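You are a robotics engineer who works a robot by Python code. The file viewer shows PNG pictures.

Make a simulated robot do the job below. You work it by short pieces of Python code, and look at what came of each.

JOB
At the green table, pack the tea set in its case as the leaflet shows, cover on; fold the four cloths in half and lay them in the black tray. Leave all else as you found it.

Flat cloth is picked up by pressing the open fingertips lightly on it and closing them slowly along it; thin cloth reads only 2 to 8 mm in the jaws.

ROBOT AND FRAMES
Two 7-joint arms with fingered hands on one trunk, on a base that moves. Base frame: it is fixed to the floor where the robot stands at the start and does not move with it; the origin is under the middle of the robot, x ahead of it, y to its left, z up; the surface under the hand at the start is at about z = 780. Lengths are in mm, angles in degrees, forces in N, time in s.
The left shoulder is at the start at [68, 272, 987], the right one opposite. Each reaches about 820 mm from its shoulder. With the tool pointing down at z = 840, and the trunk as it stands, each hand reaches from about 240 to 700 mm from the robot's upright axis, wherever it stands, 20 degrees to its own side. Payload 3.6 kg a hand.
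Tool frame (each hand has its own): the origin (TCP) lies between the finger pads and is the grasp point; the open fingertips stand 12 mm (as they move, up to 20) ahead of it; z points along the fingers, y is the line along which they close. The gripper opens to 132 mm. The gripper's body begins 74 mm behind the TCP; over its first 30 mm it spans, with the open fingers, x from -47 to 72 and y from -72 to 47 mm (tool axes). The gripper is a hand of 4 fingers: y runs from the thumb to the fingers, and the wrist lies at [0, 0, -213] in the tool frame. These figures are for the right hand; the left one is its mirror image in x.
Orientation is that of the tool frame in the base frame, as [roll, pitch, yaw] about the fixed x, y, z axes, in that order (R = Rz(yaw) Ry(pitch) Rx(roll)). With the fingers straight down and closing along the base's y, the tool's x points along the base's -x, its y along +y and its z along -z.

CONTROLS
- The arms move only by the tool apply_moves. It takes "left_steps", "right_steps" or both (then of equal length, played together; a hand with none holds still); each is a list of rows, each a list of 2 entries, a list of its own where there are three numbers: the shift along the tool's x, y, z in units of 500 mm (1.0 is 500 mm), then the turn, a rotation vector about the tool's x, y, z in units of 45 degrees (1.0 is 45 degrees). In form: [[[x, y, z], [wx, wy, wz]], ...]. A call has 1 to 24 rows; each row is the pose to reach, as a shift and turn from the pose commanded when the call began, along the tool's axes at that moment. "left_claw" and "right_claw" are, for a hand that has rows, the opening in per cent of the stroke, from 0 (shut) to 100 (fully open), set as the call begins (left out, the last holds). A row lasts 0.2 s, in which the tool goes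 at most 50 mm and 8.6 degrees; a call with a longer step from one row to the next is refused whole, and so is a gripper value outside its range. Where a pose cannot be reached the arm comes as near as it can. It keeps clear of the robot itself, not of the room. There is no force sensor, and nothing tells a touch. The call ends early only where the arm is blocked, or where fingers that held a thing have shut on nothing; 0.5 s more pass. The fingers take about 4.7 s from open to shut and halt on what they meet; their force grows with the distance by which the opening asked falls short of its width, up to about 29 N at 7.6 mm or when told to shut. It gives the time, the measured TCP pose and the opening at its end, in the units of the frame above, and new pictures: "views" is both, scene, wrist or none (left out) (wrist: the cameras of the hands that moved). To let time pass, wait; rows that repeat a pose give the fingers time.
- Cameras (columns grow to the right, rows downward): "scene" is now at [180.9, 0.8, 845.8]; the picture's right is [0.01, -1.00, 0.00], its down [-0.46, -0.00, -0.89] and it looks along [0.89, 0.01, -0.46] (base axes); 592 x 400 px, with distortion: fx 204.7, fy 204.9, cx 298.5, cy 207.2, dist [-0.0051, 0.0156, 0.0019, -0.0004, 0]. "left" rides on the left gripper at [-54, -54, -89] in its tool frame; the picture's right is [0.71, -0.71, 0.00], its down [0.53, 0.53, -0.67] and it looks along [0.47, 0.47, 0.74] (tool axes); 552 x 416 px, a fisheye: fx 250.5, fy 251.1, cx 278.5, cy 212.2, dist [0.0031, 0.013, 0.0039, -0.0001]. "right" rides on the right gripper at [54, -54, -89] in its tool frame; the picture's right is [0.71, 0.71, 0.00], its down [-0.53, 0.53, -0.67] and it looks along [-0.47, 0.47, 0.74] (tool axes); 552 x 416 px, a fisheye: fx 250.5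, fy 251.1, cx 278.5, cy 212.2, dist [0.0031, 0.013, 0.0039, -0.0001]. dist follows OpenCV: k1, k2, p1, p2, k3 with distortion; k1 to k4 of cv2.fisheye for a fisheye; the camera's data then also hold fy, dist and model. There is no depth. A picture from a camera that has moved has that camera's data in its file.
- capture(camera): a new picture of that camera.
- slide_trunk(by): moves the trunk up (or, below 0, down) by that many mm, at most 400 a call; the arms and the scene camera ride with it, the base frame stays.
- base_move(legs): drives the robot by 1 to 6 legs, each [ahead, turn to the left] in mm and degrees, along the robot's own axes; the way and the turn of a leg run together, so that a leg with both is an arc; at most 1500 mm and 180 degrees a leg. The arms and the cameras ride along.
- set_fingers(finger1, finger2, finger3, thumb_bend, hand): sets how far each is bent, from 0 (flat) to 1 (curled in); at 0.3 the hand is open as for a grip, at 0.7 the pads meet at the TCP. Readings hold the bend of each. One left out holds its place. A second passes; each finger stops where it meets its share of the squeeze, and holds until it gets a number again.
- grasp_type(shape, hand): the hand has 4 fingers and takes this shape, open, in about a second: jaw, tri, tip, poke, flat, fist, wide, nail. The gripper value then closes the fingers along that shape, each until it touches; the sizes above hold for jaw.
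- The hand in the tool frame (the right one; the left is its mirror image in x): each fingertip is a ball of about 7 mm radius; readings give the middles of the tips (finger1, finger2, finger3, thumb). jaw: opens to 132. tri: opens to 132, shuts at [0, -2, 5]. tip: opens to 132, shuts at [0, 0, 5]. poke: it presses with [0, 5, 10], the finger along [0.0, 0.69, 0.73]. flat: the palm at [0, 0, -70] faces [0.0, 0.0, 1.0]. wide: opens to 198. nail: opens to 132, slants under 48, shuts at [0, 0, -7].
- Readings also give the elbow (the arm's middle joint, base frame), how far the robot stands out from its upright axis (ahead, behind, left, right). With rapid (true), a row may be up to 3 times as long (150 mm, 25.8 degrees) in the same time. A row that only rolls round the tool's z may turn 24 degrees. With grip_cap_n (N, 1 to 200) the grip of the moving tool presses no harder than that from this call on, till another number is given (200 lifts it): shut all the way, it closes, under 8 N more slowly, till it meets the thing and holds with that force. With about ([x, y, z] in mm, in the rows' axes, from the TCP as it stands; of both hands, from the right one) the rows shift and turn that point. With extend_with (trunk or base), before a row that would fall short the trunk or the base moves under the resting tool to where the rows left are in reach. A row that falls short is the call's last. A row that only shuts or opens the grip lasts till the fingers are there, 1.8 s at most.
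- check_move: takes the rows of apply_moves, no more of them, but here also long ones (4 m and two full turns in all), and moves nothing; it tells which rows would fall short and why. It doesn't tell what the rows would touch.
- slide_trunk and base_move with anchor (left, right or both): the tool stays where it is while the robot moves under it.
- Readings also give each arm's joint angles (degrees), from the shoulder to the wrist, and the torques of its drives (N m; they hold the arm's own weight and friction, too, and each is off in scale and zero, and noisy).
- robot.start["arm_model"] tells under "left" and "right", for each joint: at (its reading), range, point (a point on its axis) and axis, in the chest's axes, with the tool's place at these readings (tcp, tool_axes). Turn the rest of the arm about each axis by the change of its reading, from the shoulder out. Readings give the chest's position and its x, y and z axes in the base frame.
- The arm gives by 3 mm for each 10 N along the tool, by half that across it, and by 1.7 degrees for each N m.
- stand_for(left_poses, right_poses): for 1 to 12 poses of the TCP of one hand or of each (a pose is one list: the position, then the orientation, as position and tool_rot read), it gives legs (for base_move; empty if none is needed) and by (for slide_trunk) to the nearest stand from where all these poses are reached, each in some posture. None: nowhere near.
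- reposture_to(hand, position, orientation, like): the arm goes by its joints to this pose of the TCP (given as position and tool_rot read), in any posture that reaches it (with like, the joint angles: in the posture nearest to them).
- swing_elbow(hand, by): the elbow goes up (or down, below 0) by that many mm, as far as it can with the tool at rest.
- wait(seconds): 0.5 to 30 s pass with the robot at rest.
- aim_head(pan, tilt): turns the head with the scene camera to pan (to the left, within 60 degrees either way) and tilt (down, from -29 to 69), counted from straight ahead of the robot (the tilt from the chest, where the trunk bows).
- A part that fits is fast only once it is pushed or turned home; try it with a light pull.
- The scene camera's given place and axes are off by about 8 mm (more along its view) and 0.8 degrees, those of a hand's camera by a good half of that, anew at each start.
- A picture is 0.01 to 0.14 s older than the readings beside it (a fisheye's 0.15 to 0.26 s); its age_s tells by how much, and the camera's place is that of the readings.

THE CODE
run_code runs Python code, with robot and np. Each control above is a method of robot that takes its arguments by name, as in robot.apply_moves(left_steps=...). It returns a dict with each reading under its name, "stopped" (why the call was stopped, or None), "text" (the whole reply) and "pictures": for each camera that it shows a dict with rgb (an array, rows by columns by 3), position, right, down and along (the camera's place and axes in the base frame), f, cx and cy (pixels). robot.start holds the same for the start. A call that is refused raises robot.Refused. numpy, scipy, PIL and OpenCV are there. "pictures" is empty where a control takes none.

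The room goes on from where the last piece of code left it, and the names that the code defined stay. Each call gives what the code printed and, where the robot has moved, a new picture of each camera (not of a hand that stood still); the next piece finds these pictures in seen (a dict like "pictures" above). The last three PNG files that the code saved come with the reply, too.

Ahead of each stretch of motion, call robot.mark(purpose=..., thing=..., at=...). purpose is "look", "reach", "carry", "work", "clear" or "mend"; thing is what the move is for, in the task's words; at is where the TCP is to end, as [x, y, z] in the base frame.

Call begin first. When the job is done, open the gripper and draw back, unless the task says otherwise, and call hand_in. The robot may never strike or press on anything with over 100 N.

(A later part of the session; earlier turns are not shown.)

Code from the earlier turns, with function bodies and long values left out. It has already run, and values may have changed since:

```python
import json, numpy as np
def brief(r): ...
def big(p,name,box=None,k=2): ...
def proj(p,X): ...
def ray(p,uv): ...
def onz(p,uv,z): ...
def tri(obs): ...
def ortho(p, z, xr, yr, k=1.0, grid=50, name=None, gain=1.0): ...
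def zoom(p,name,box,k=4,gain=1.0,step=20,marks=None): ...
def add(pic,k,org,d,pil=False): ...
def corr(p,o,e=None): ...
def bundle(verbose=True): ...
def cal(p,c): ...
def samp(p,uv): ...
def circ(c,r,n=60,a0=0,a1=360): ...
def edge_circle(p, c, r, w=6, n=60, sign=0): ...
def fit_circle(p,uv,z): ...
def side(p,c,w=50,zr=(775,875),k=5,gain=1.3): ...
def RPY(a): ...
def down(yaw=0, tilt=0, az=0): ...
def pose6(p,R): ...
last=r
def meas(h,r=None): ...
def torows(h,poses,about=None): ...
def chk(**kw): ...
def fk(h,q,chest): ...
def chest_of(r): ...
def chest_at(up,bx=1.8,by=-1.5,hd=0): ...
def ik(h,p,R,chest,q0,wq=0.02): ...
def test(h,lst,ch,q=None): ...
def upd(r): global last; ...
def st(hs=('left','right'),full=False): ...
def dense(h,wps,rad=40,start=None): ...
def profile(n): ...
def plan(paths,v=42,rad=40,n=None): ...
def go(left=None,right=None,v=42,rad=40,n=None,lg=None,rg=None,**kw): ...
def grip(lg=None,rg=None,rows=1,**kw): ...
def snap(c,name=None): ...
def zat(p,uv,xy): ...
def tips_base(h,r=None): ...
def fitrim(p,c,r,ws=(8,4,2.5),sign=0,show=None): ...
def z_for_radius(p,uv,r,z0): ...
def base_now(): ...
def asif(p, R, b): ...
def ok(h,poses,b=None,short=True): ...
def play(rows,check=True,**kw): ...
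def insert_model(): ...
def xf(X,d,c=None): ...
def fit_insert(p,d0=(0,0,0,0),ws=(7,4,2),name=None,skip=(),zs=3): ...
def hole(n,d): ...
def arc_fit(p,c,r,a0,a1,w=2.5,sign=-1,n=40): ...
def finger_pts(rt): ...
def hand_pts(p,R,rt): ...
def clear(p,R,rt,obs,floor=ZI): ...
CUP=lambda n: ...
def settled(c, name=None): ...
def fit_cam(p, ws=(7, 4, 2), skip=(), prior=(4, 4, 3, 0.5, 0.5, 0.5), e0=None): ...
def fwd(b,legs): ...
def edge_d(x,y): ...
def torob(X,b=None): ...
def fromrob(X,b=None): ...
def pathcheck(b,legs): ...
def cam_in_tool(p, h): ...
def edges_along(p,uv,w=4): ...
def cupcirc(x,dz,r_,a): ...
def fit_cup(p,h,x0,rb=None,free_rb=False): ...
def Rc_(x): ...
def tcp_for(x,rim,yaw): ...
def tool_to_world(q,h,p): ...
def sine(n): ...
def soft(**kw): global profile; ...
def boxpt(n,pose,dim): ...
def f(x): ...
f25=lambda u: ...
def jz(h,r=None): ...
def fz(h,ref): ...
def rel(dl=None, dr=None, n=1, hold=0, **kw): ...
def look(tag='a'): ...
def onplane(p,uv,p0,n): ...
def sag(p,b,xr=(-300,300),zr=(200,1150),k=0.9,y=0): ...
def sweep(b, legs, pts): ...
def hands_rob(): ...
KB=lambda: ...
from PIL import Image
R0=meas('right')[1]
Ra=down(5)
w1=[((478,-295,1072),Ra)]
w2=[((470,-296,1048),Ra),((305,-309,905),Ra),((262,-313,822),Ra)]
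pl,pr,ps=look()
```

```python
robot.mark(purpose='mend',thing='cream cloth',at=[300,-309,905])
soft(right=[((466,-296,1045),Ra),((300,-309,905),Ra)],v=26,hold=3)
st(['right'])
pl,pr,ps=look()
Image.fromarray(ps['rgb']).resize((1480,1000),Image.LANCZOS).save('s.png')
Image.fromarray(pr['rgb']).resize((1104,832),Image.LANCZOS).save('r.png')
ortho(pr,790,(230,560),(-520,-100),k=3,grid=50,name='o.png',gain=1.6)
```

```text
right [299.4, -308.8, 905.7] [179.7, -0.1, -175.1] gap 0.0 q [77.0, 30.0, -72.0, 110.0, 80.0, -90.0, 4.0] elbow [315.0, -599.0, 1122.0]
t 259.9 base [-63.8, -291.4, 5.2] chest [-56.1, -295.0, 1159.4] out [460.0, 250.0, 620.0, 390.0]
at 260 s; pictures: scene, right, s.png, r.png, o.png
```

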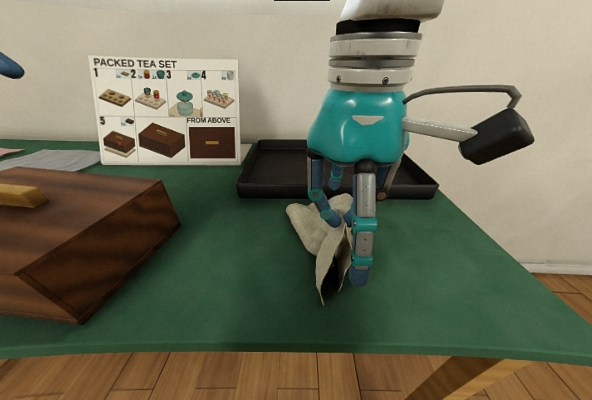

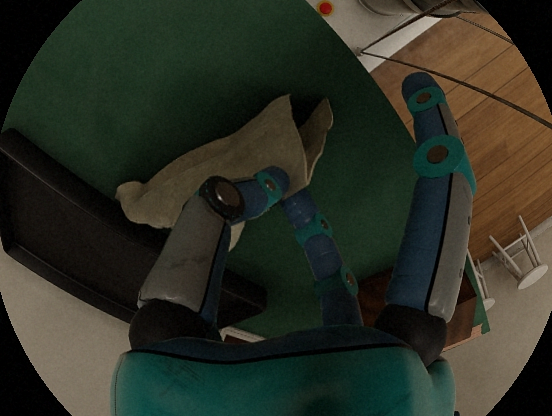

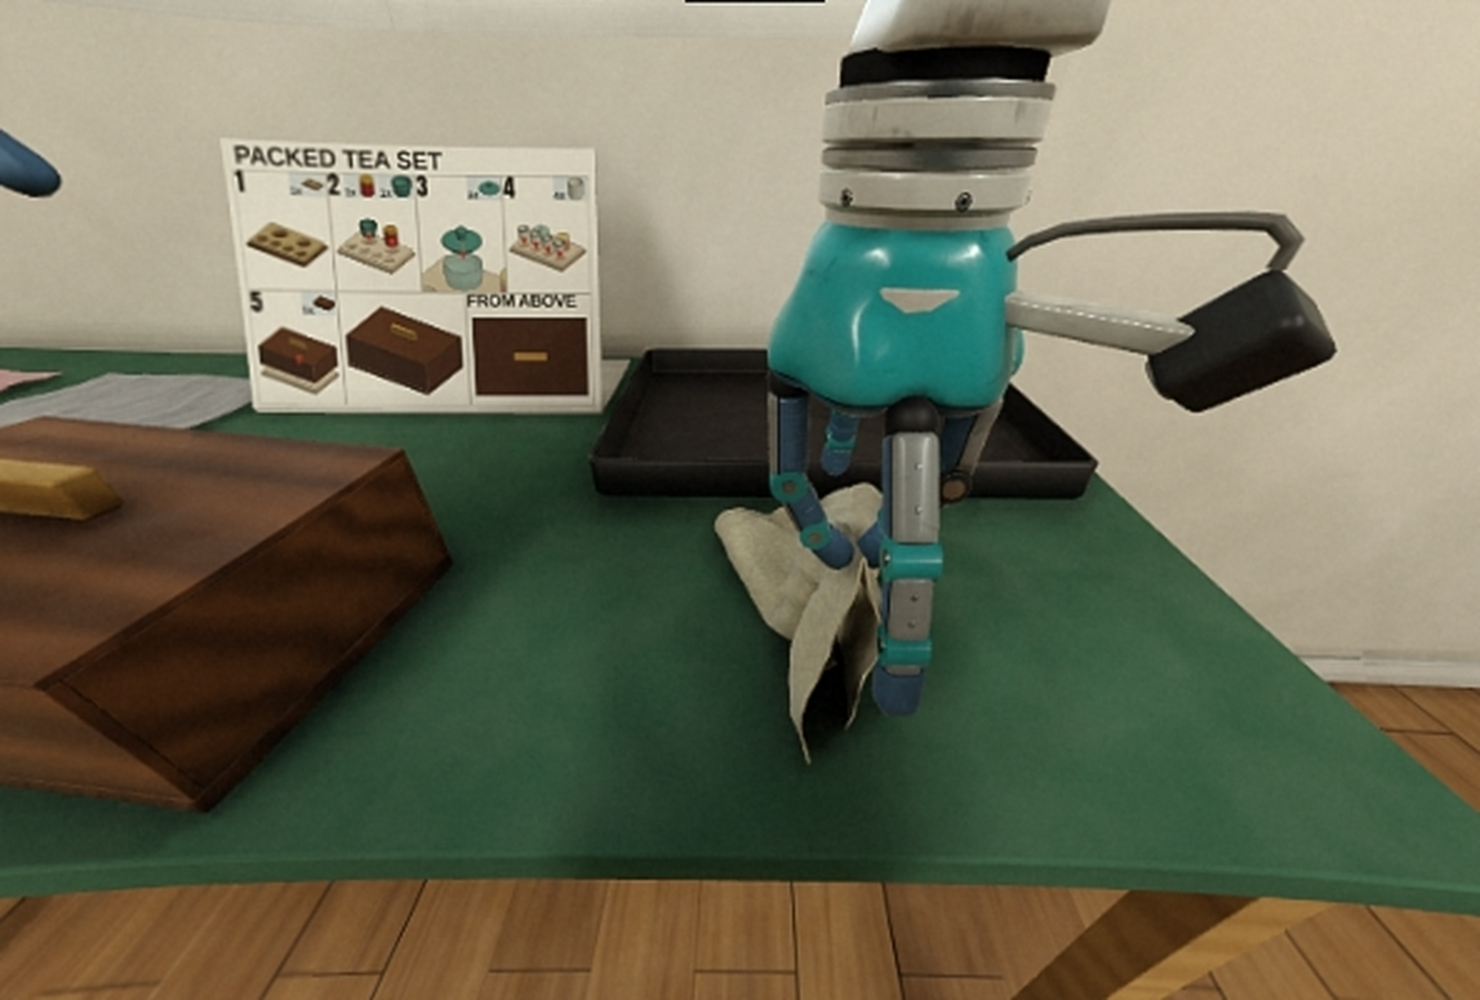

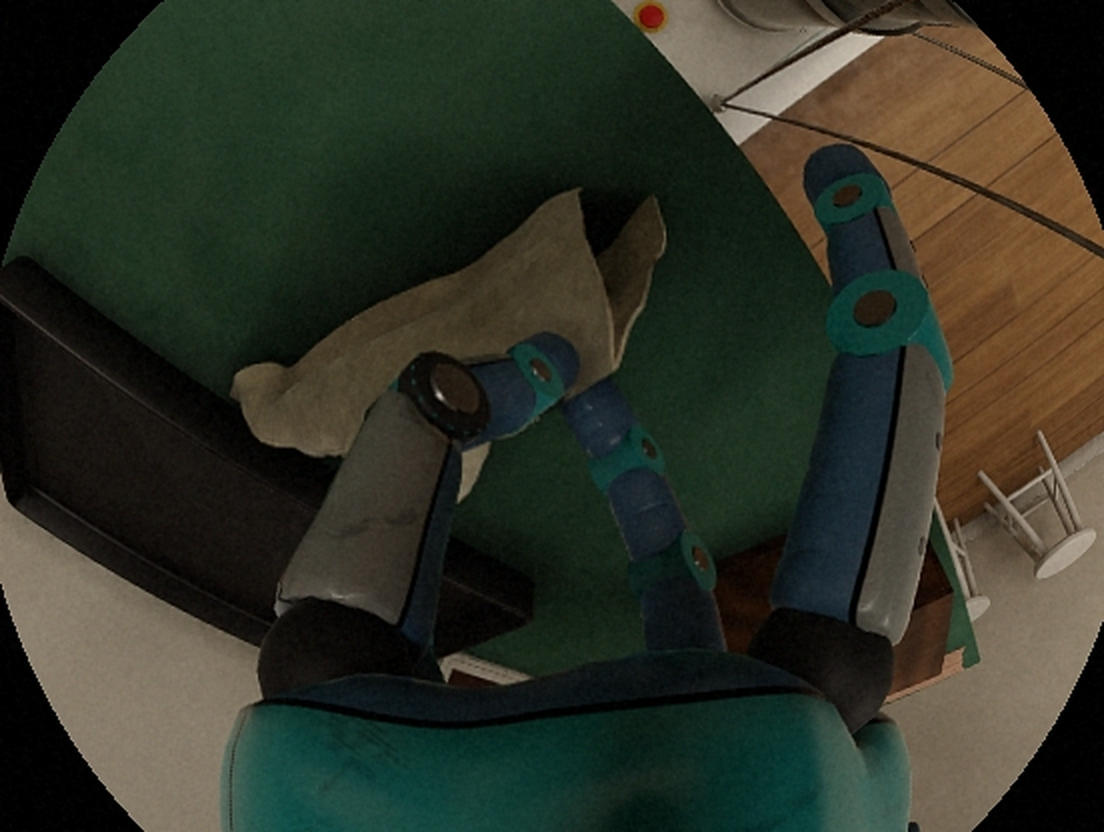

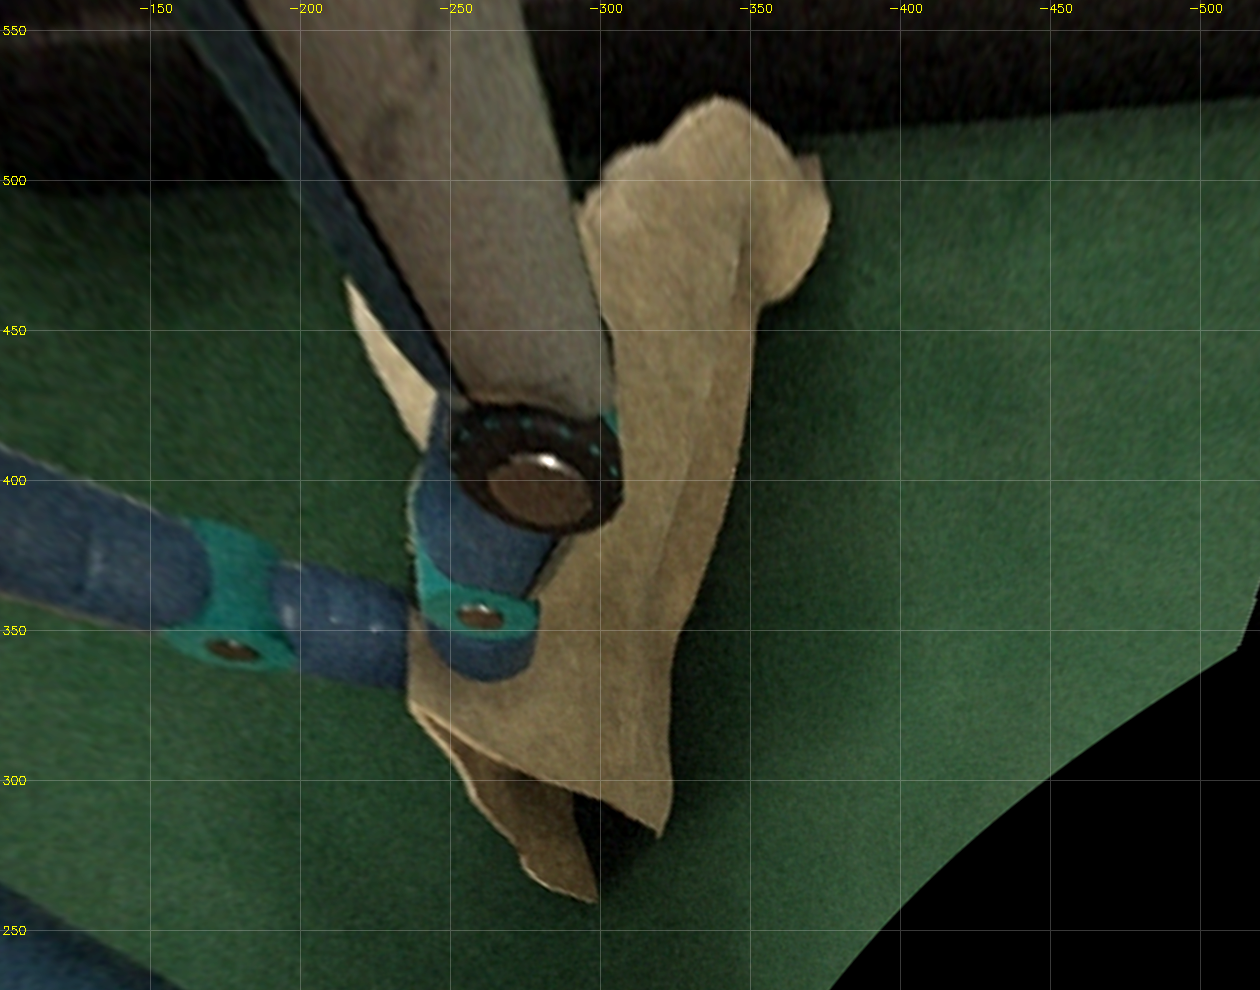

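```python
a=zoom(ps,None,(270,180,380,270),8,1.2,10)
b=zoom(pr,None,(100,150,250,262),6.43,1.9,10)
Image.fromarray(np.hstack([a,b[:a.shape[0]]])).save('z.png')
Image.fromarray(pl['rgb']).resize((1104,832),Image.LANCZOS).save('l.png')
print('A1',tri([(ps,(323.4,305.5)),(pr,(327.5,98))]))
print('A2',tri([(ps,(338.5,291.5)),(pr,(290,94))]))
print('top',tri([(ps,(345,225)),(pr,(308,186))]))
```

```text
A1 (array([ 257.95437026, -297.2212057 ,  785.3813374 ]), [array([-1. , -1.1]), array([ 0. , -2.1])])
A2 (array([ 281.19901907, -318.75851036,  783.33537597]), [array([-0.8, -0.8]), array([-0. , -1.7])])
top (array([ 282.58279991, -311.80604974,  905.31956844]), [array([-0.9, -1.5]), array([ 0.5, -4.3])])
at 260 s; pictures: z.png, l.png
```

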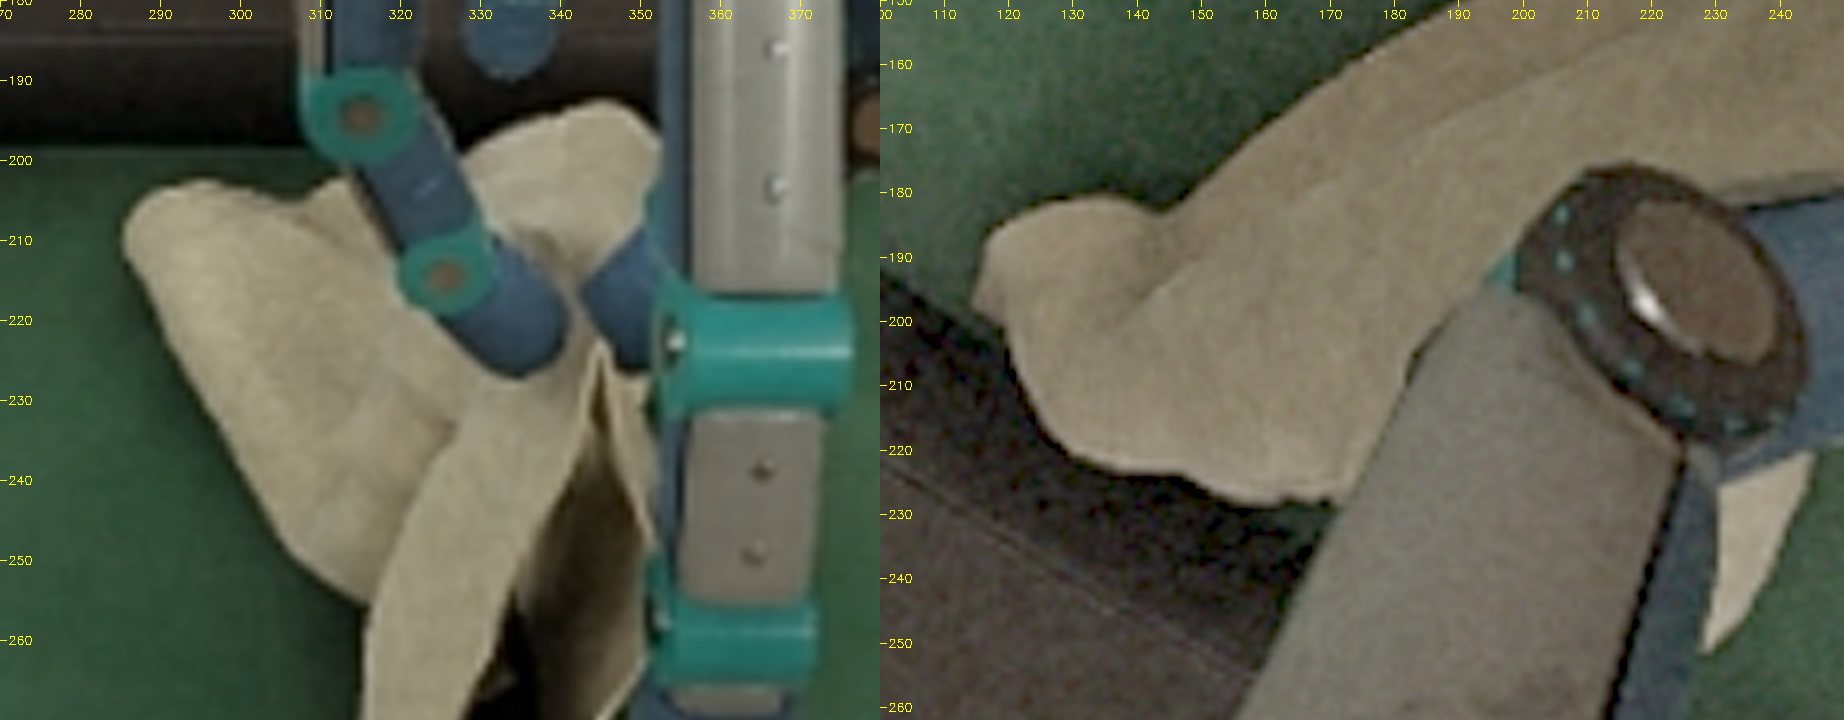

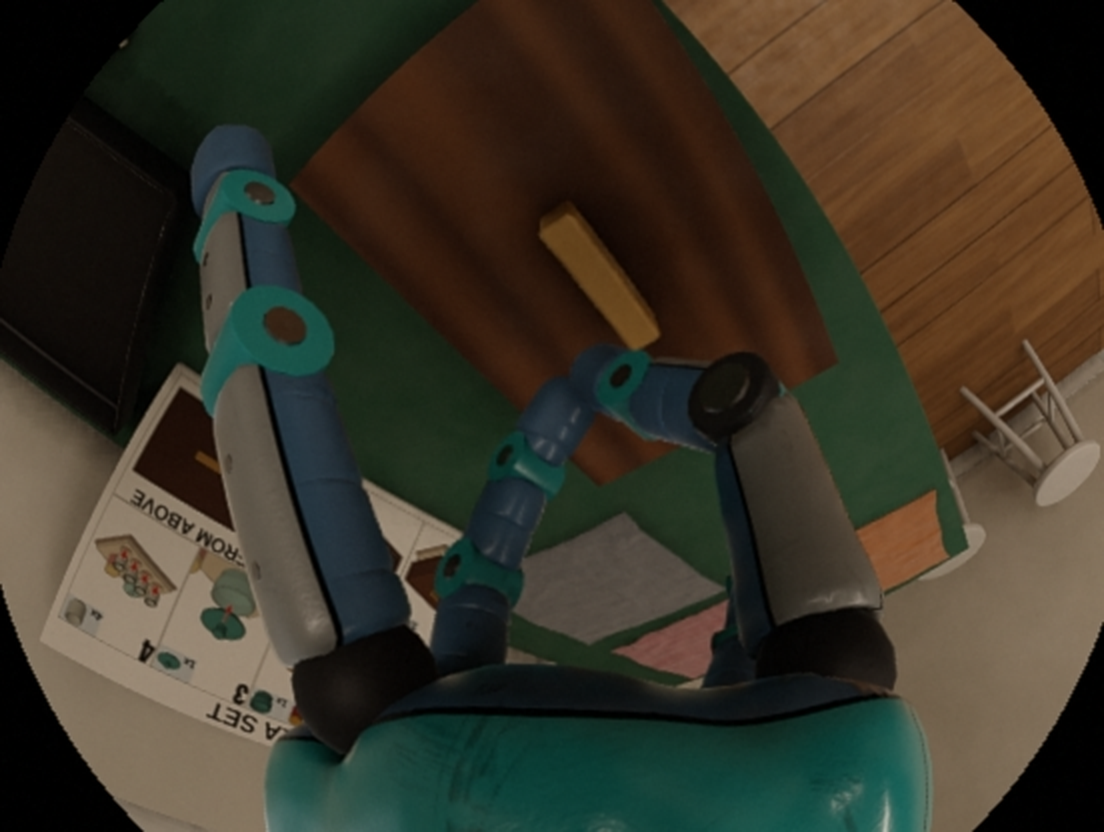

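```python
Rb=down(95)
w1=[((350,-290,1010),down(15)),((372,-240,1075),down(55)),((365,-160,1075),Rb)]
w2=[((366,-170,1045),Rb),((382,-360,905),Rb),((388,-435,885),Rb)]
print(ok('right',w1+w2))
robot.mark(purpose='mend',thing='cream cloth',at=[388,-435,885])
soft(right=w1,v=28,hold=2)
ps1=snap('scene')
soft(right=w2,v=28,hold=2)
st(['right'])
pl,pr,ps=look()
Image.fromarray(ps['rgb']).resize((1480,1000),Image.LANCZOS).save('s.png')
Image.fromarray(ps1['rgb']).resize((1480,1000),Image.LANCZOS).save('s1.png')
ortho(ps,790,(230,560),(-520,-100),k=3,grid=50,name='o.png',gain=1.2)
```

```text
every row is in reach
right [388.3, -434.1, 884.7] [-180.0, 0.2, -85.0] gap 0.0 q [70.0, 49.0, -70.0, 105.0, 80.0, -86.0, -110.0] elbow [285.0, -704.0, 1124.0]
t 271.7 base [-63.8, -291.4, 5.2] chest [-56.1, -294.8, 1160.8] out [510.0, 250.0, 620.0, 500.0]
at 272 s; pictures: scene, right, s.png, s1.png, o.png
```

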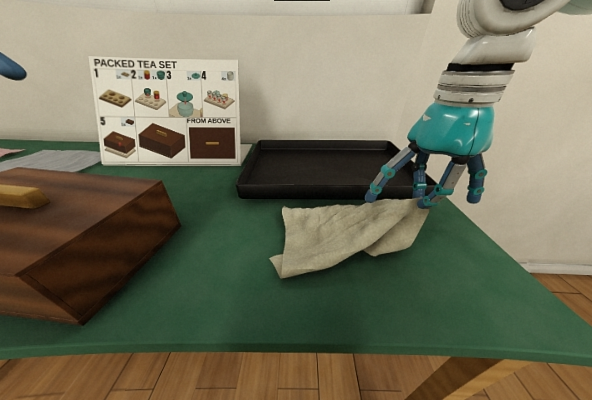

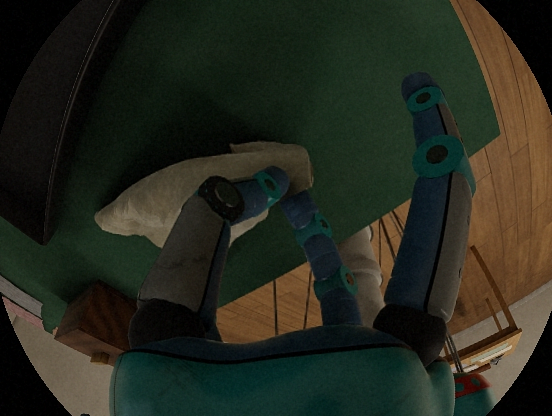

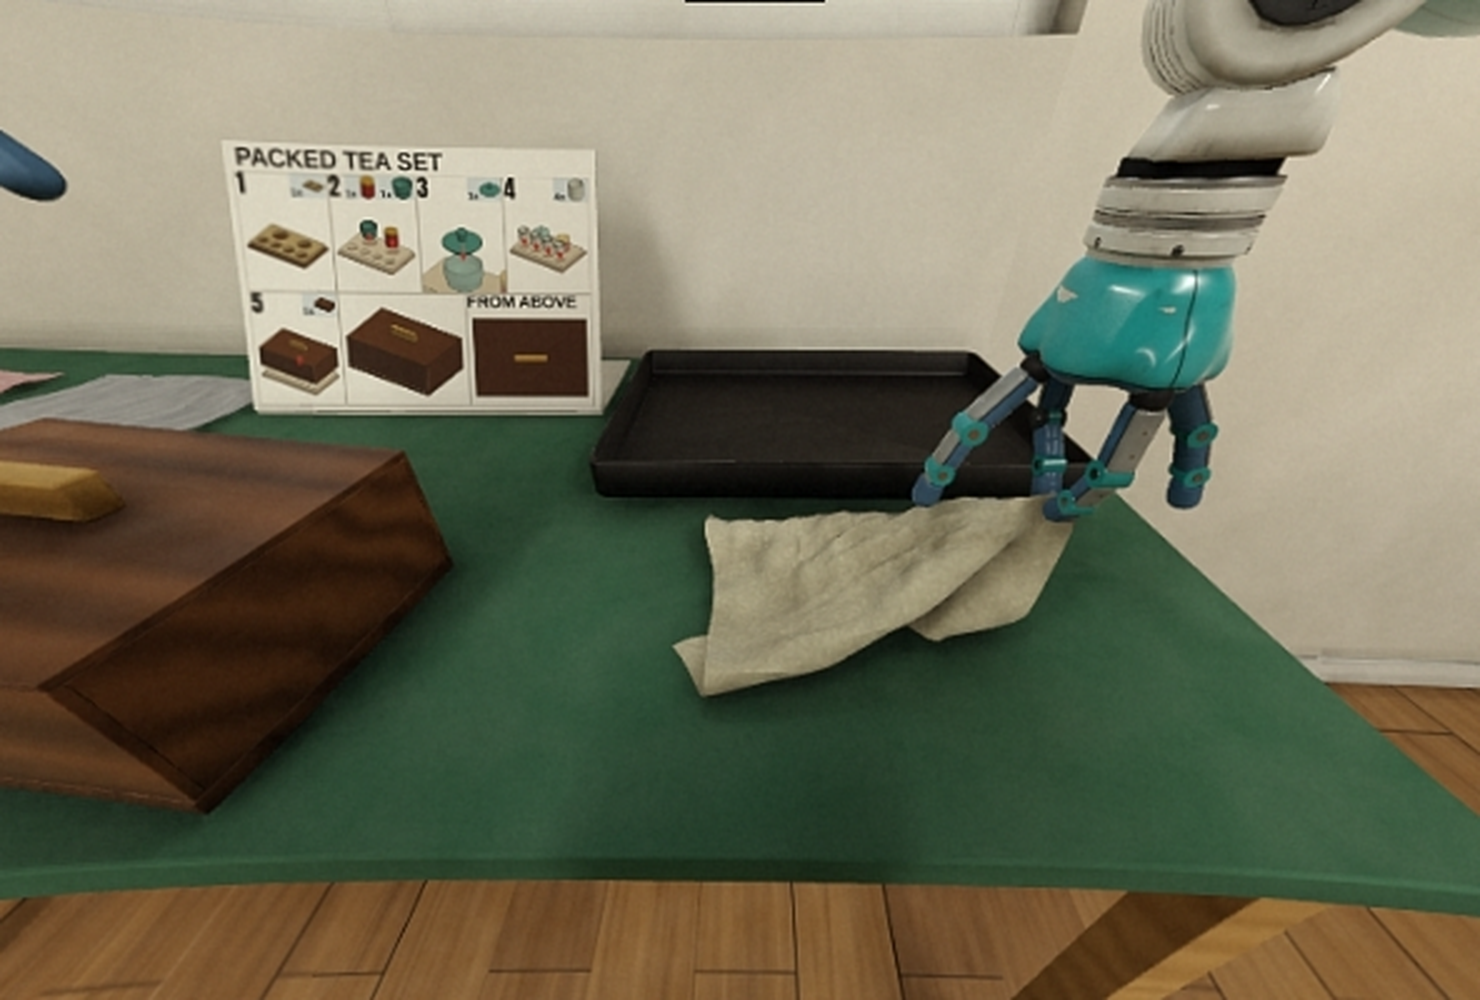

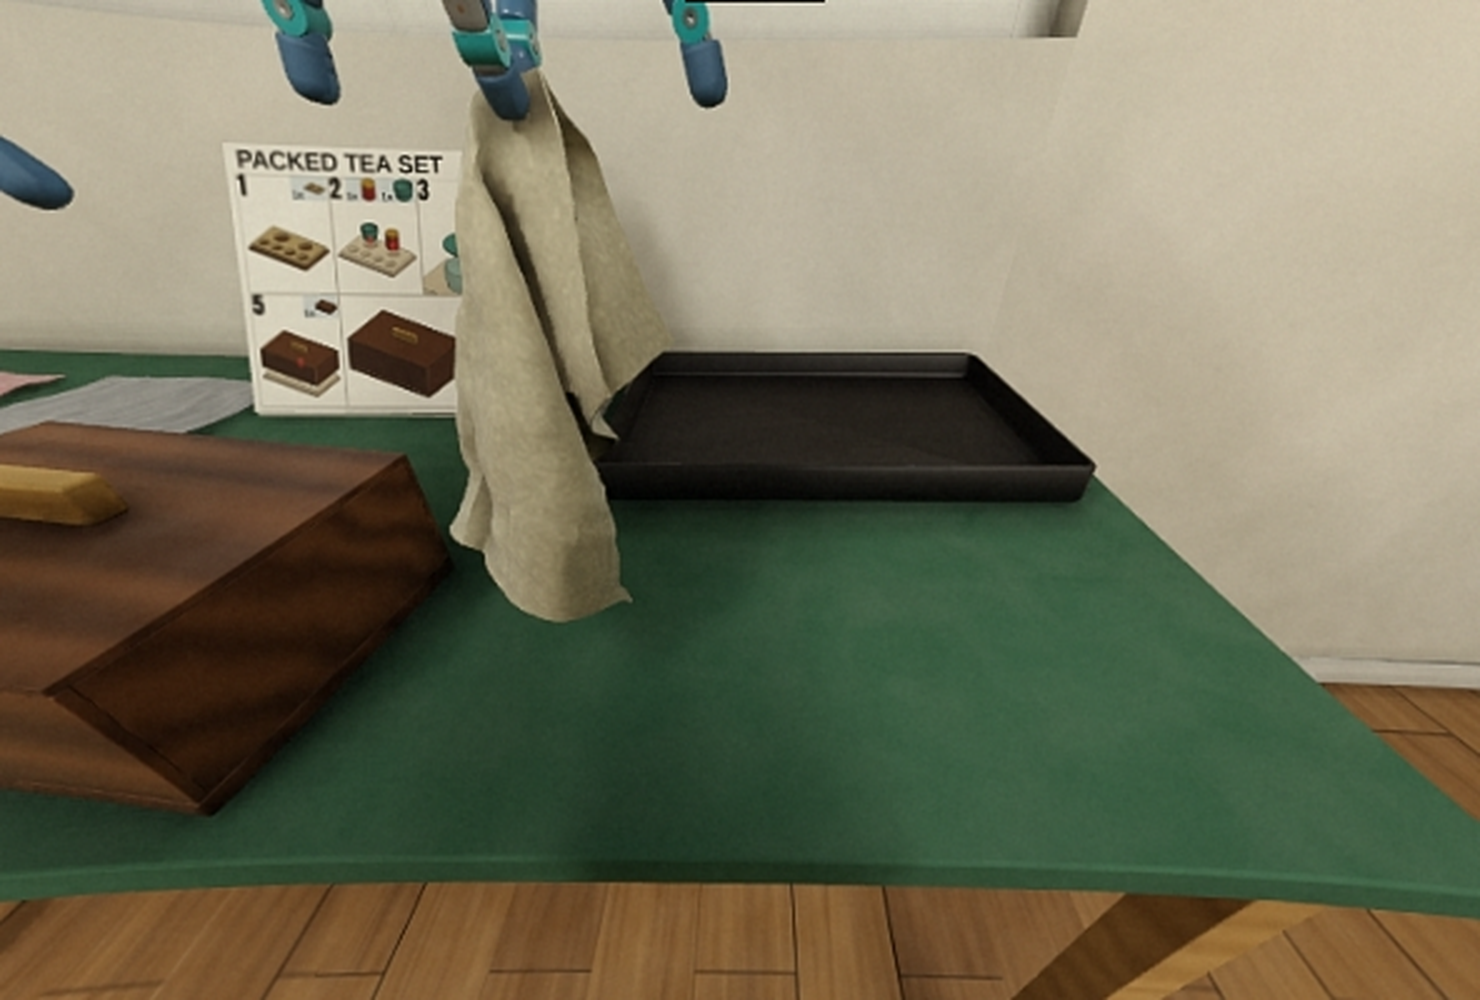

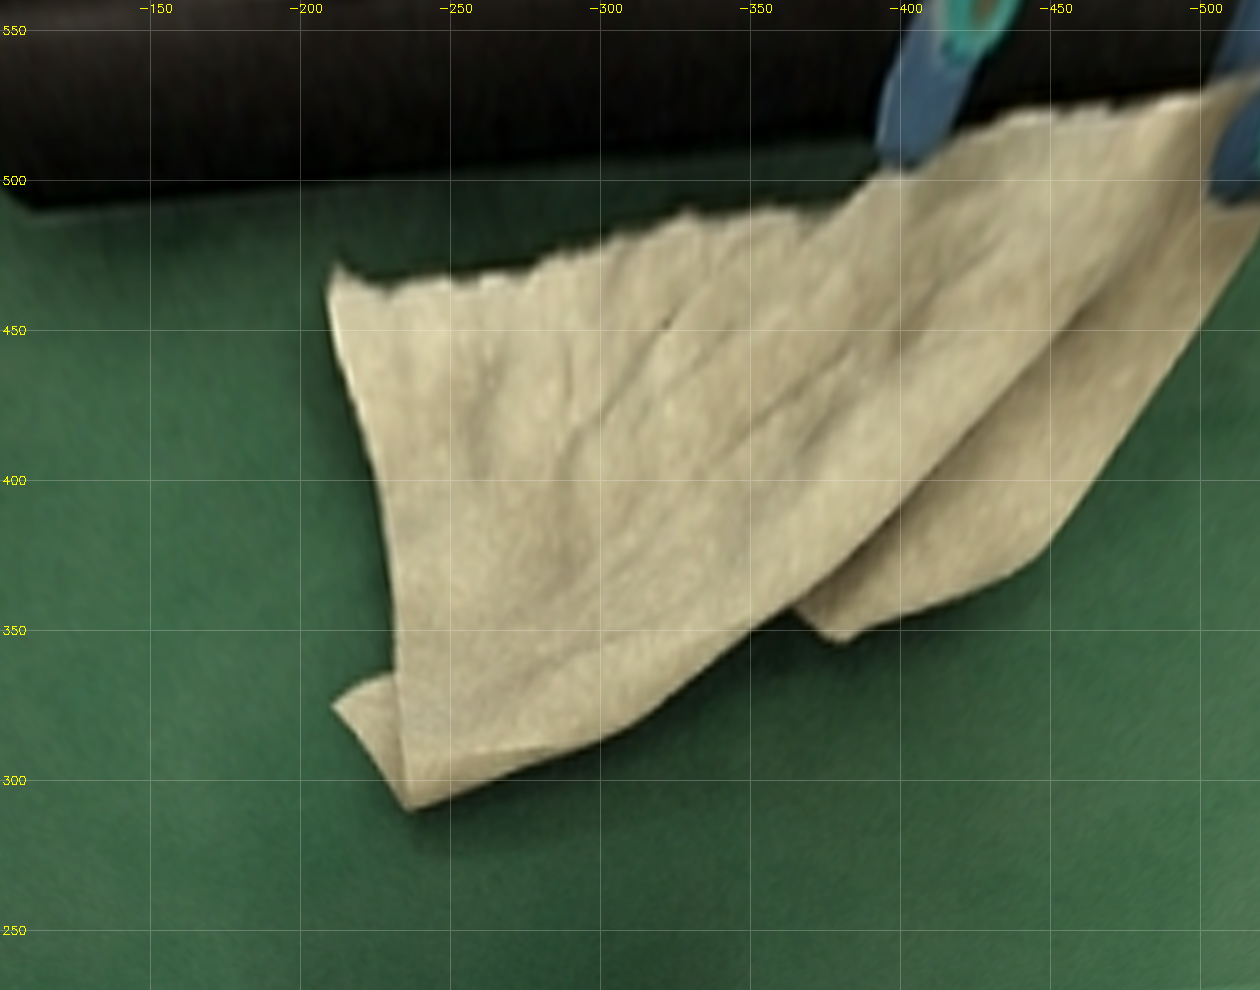

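```python
RL=down(-85)
wl=[((345,-130,1000),RL),((366,-225,868),RL)]
wr=[((390,-459,830),Rb)]
print(ok('left',wl+[((368,-255,795),RL)]),ok('right',wr))
robot.mark(purpose='mend',thing='cream cloth',at=[366,-225,868])
go(left=wl,right=wr,v=34,lg=78,hold=2)
st()
pl,pr,ps=look()
Image.fromarray(ps['rgb']).resize((1480,1000),Image.LANCZOS).save('s.png')
ortho(pl,790,(250,520),(-400,-130),k=4,grid=50,name='ol.png',gain=1.5)
ortho(ps,790,(250,520),(-400,-130),k=4,grid=50,name='o.png',gain=1.2)
```

```text
every row is in reach every row is in reach
left [366.0, -225.3, 867.9] [-179.8, 0.0, 95.0] gap 78.5 q [76.0, 24.0, -75.0, 89.0, -102.0, 86.0, -101.0] elbow [259.0, 42.0, 1110.0]
right [390.5, -459.3, 829.5] [-179.9, 0.1, -85.1] gap 0.0 q [64.0, 50.0, -73.0, 103.0, 75.0, -80.0, -114.0] elbow [272.0, -718.0, 1100.0]
t 275.3 base [-63.8, -291.4, 5.2] chest [-56.0, -295.1, 1162.6] out [510.0, 250.0, 370.0, 520.0]
at 275 s; pictures: scene, right, left, s.png, ol.png, o.png
```

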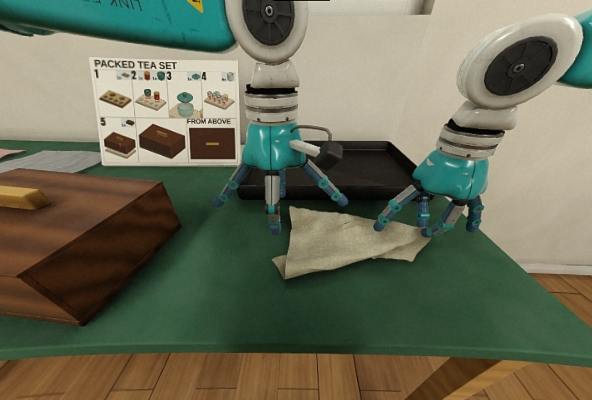

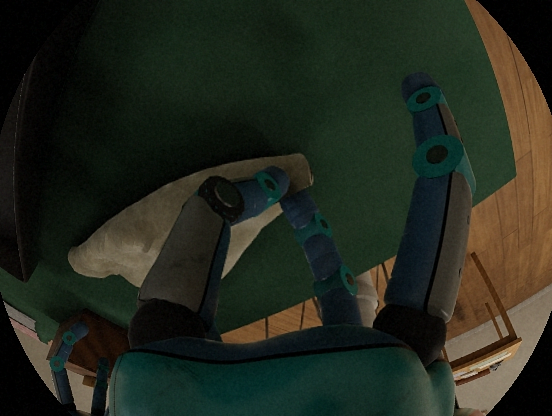

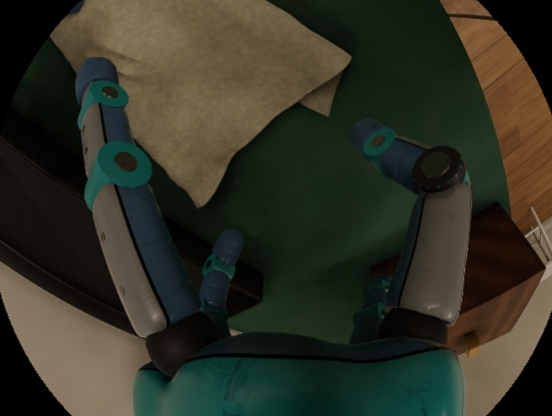

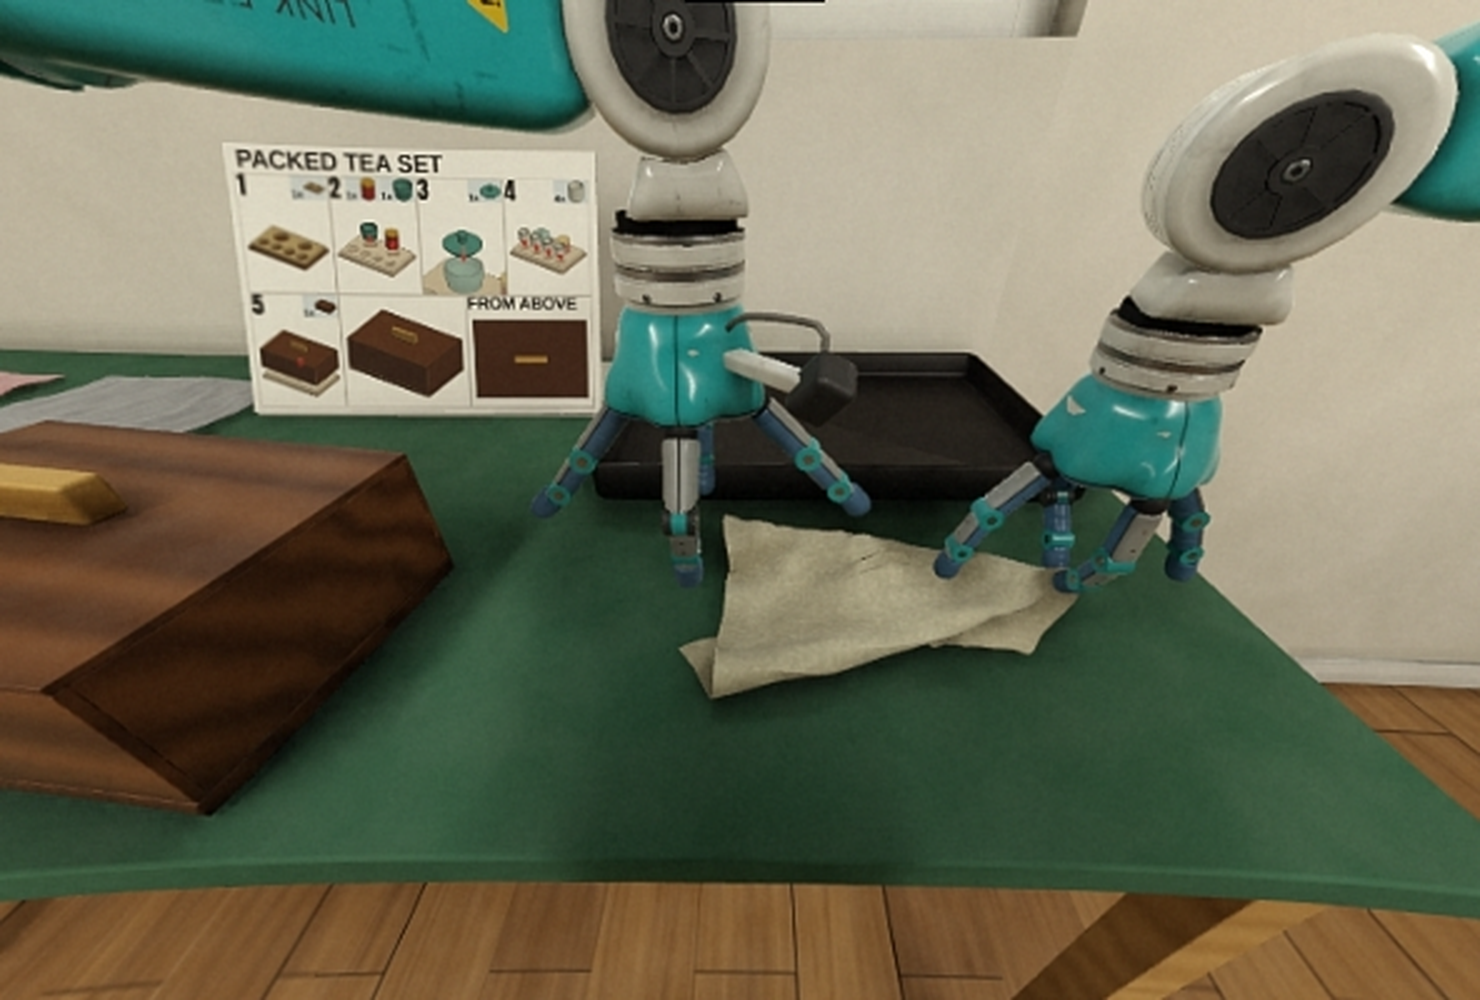

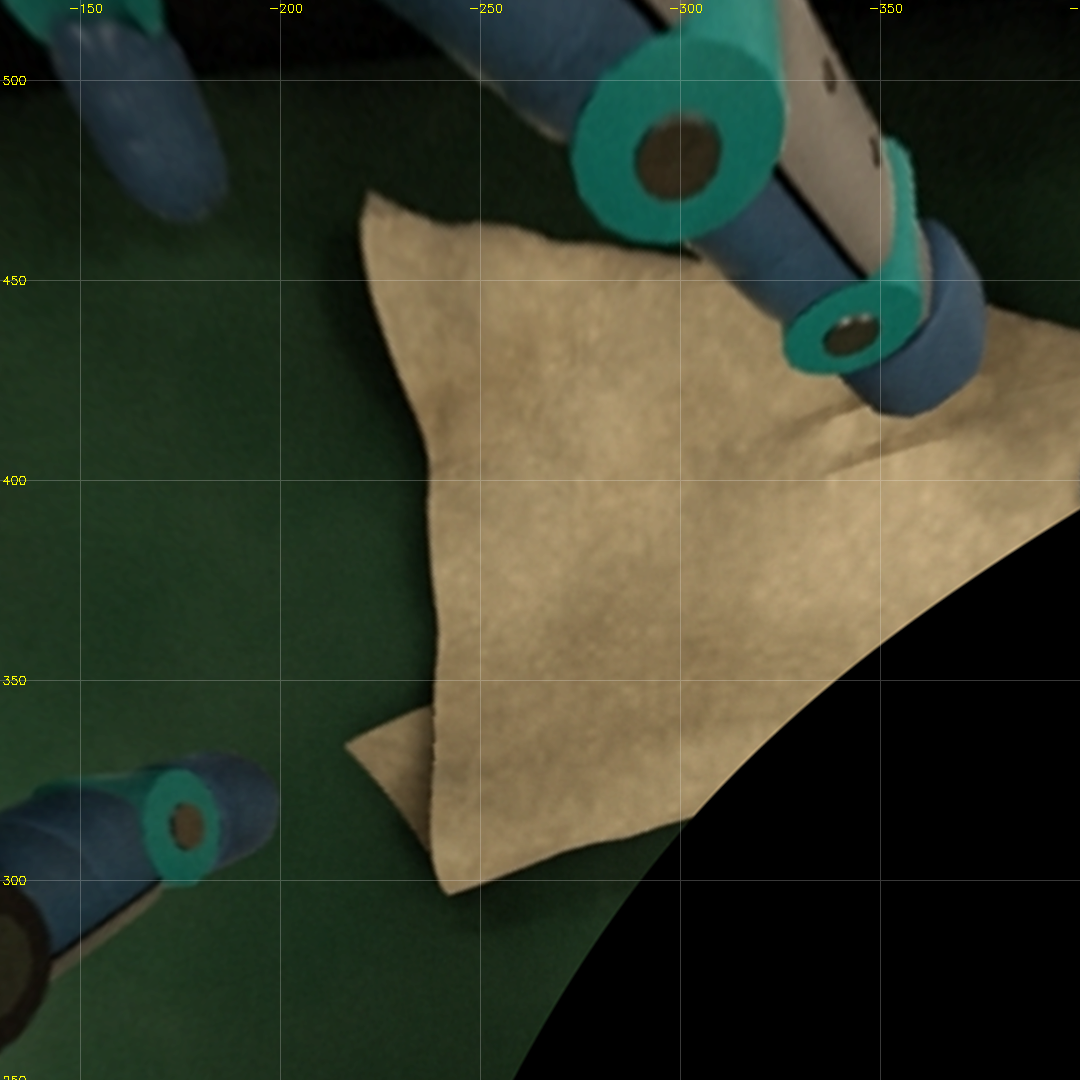

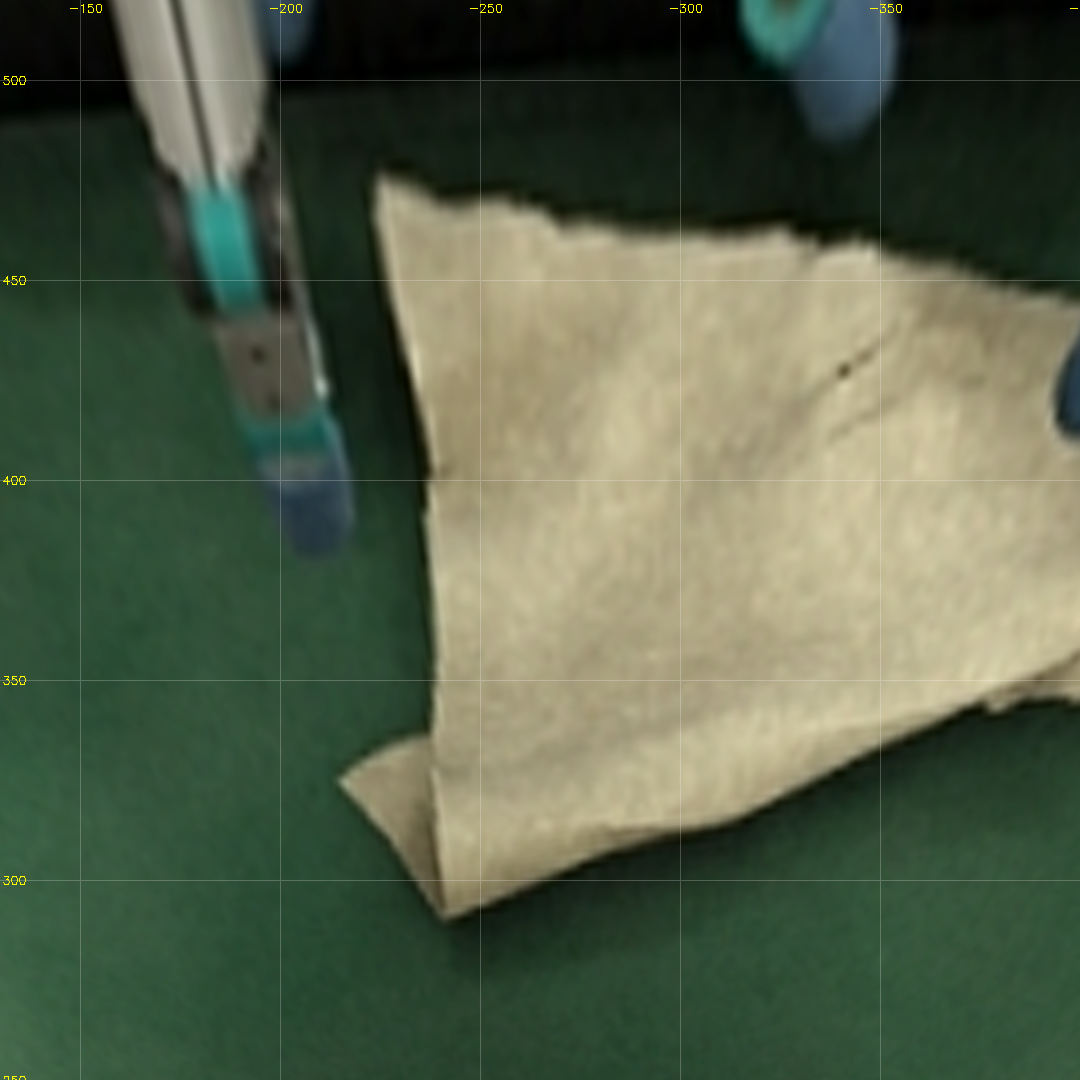

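```python
robot.mark(purpose='mend',thing='cream cloth',at=[441,-262,795])
go(left=[((406,-260,830),RL),((406,-262,806),RL)],v=30)
ref=dict(last)
rel(dl=(0,0,-9),n=2); print(meas('left')[0],fz('left',ref))
```

```text
[ 405.9 -261.8  796.7] -0.5
at 278 s; pictures: scene, left
```

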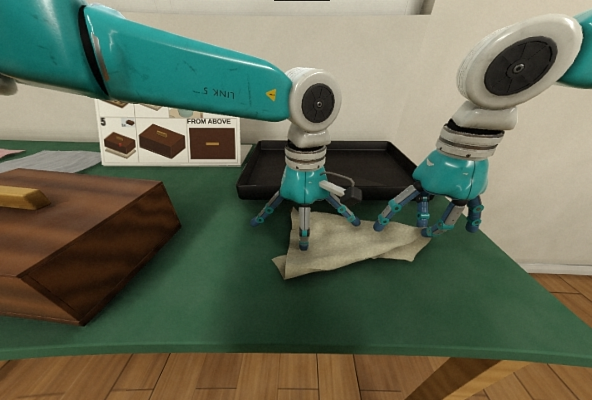

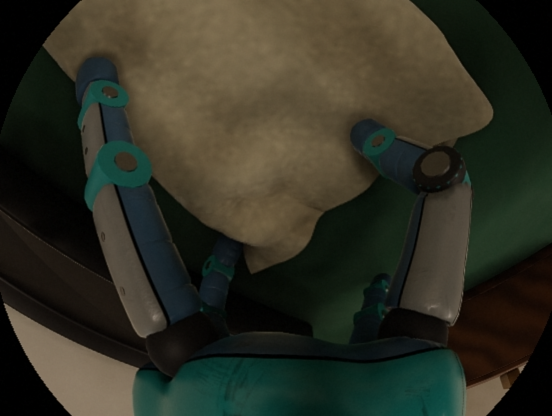

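```python
rel(dl=(0,0,-2.5),n=1); print(meas('left')[0],fz('left',ref))
pl=snap('left'); ortho(pl,790,(250,520),(-400,-130),k=4,grid=50,name='ol.png',gain=1.5)
print(last['left_fingertips'] if 'left_fingertips' in last else [k for k in last if 'left' in k])
```

```text
[ 405.7 -262.   795.8] 2.6
[[-97.0, 0.1, -9.6], [0.5, 45.2, 4.5], [92.0, -0.6, -4.7], [0.5, -45.9, 4.3]]
at 278 s; pictures: scene, ol.png
```

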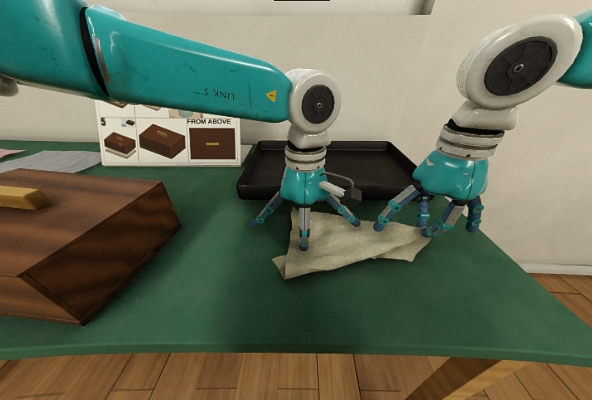

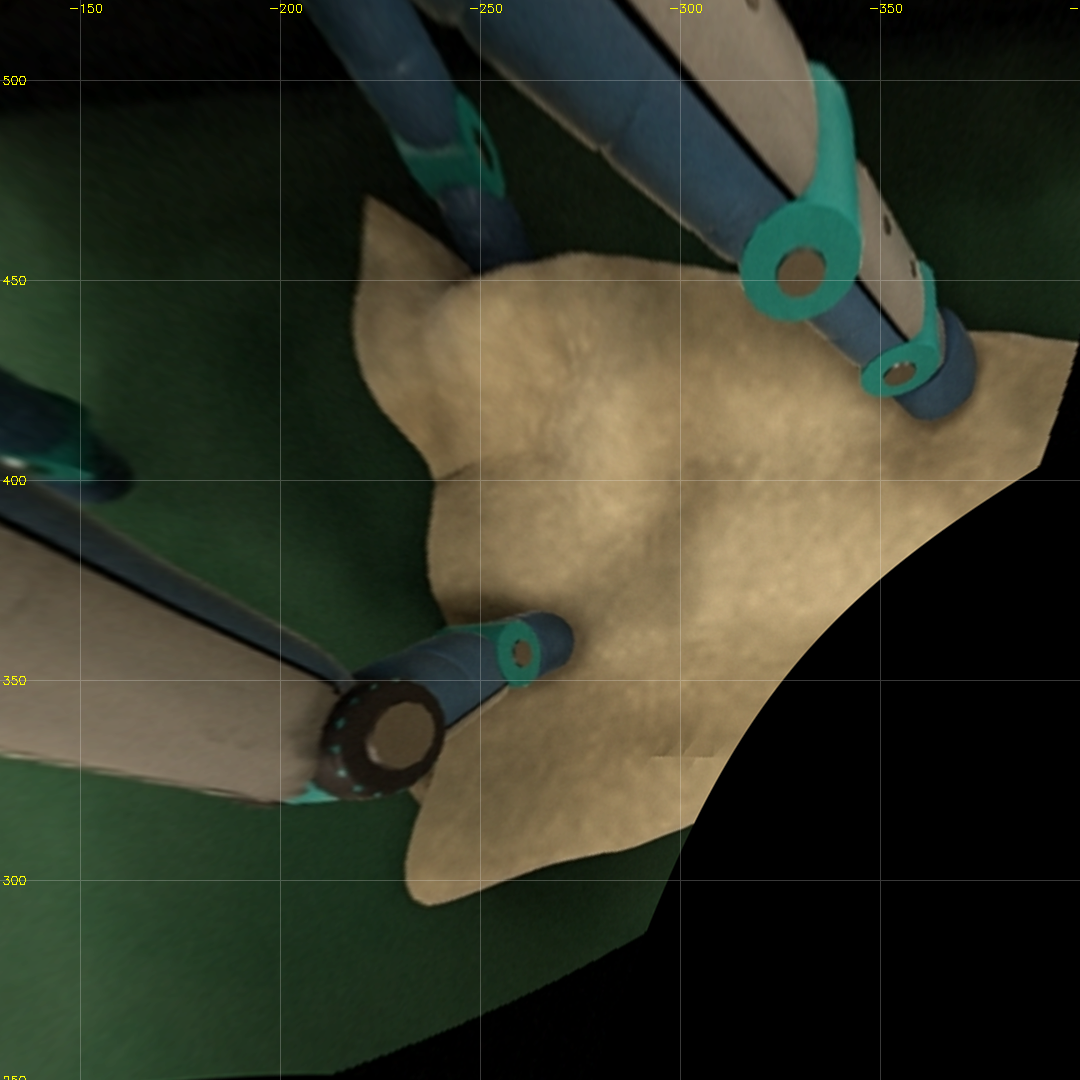

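```python
rel(dl=(34,0,0),n=4); print(meas('left')[0],fz('left',ref))
go(left=[((438,-262,812),RL),((408,-255,832),RL)],v=20,rad=10,hold=2)
pl,pr,ps=look()
ortho(pl,790,(250,520),(-400,-130),k=4,grid=50,name='ol.png',gain=1.5)
ortho(ps,790,(250,520),(-400,-130),k=4,grid=50,name='o.png',gain=1.2)
```

```text
[ 439.5 -261.5  795.3] -0.5
at 281 s; pictures: scene, left, a.png, ol.png, o.png
```

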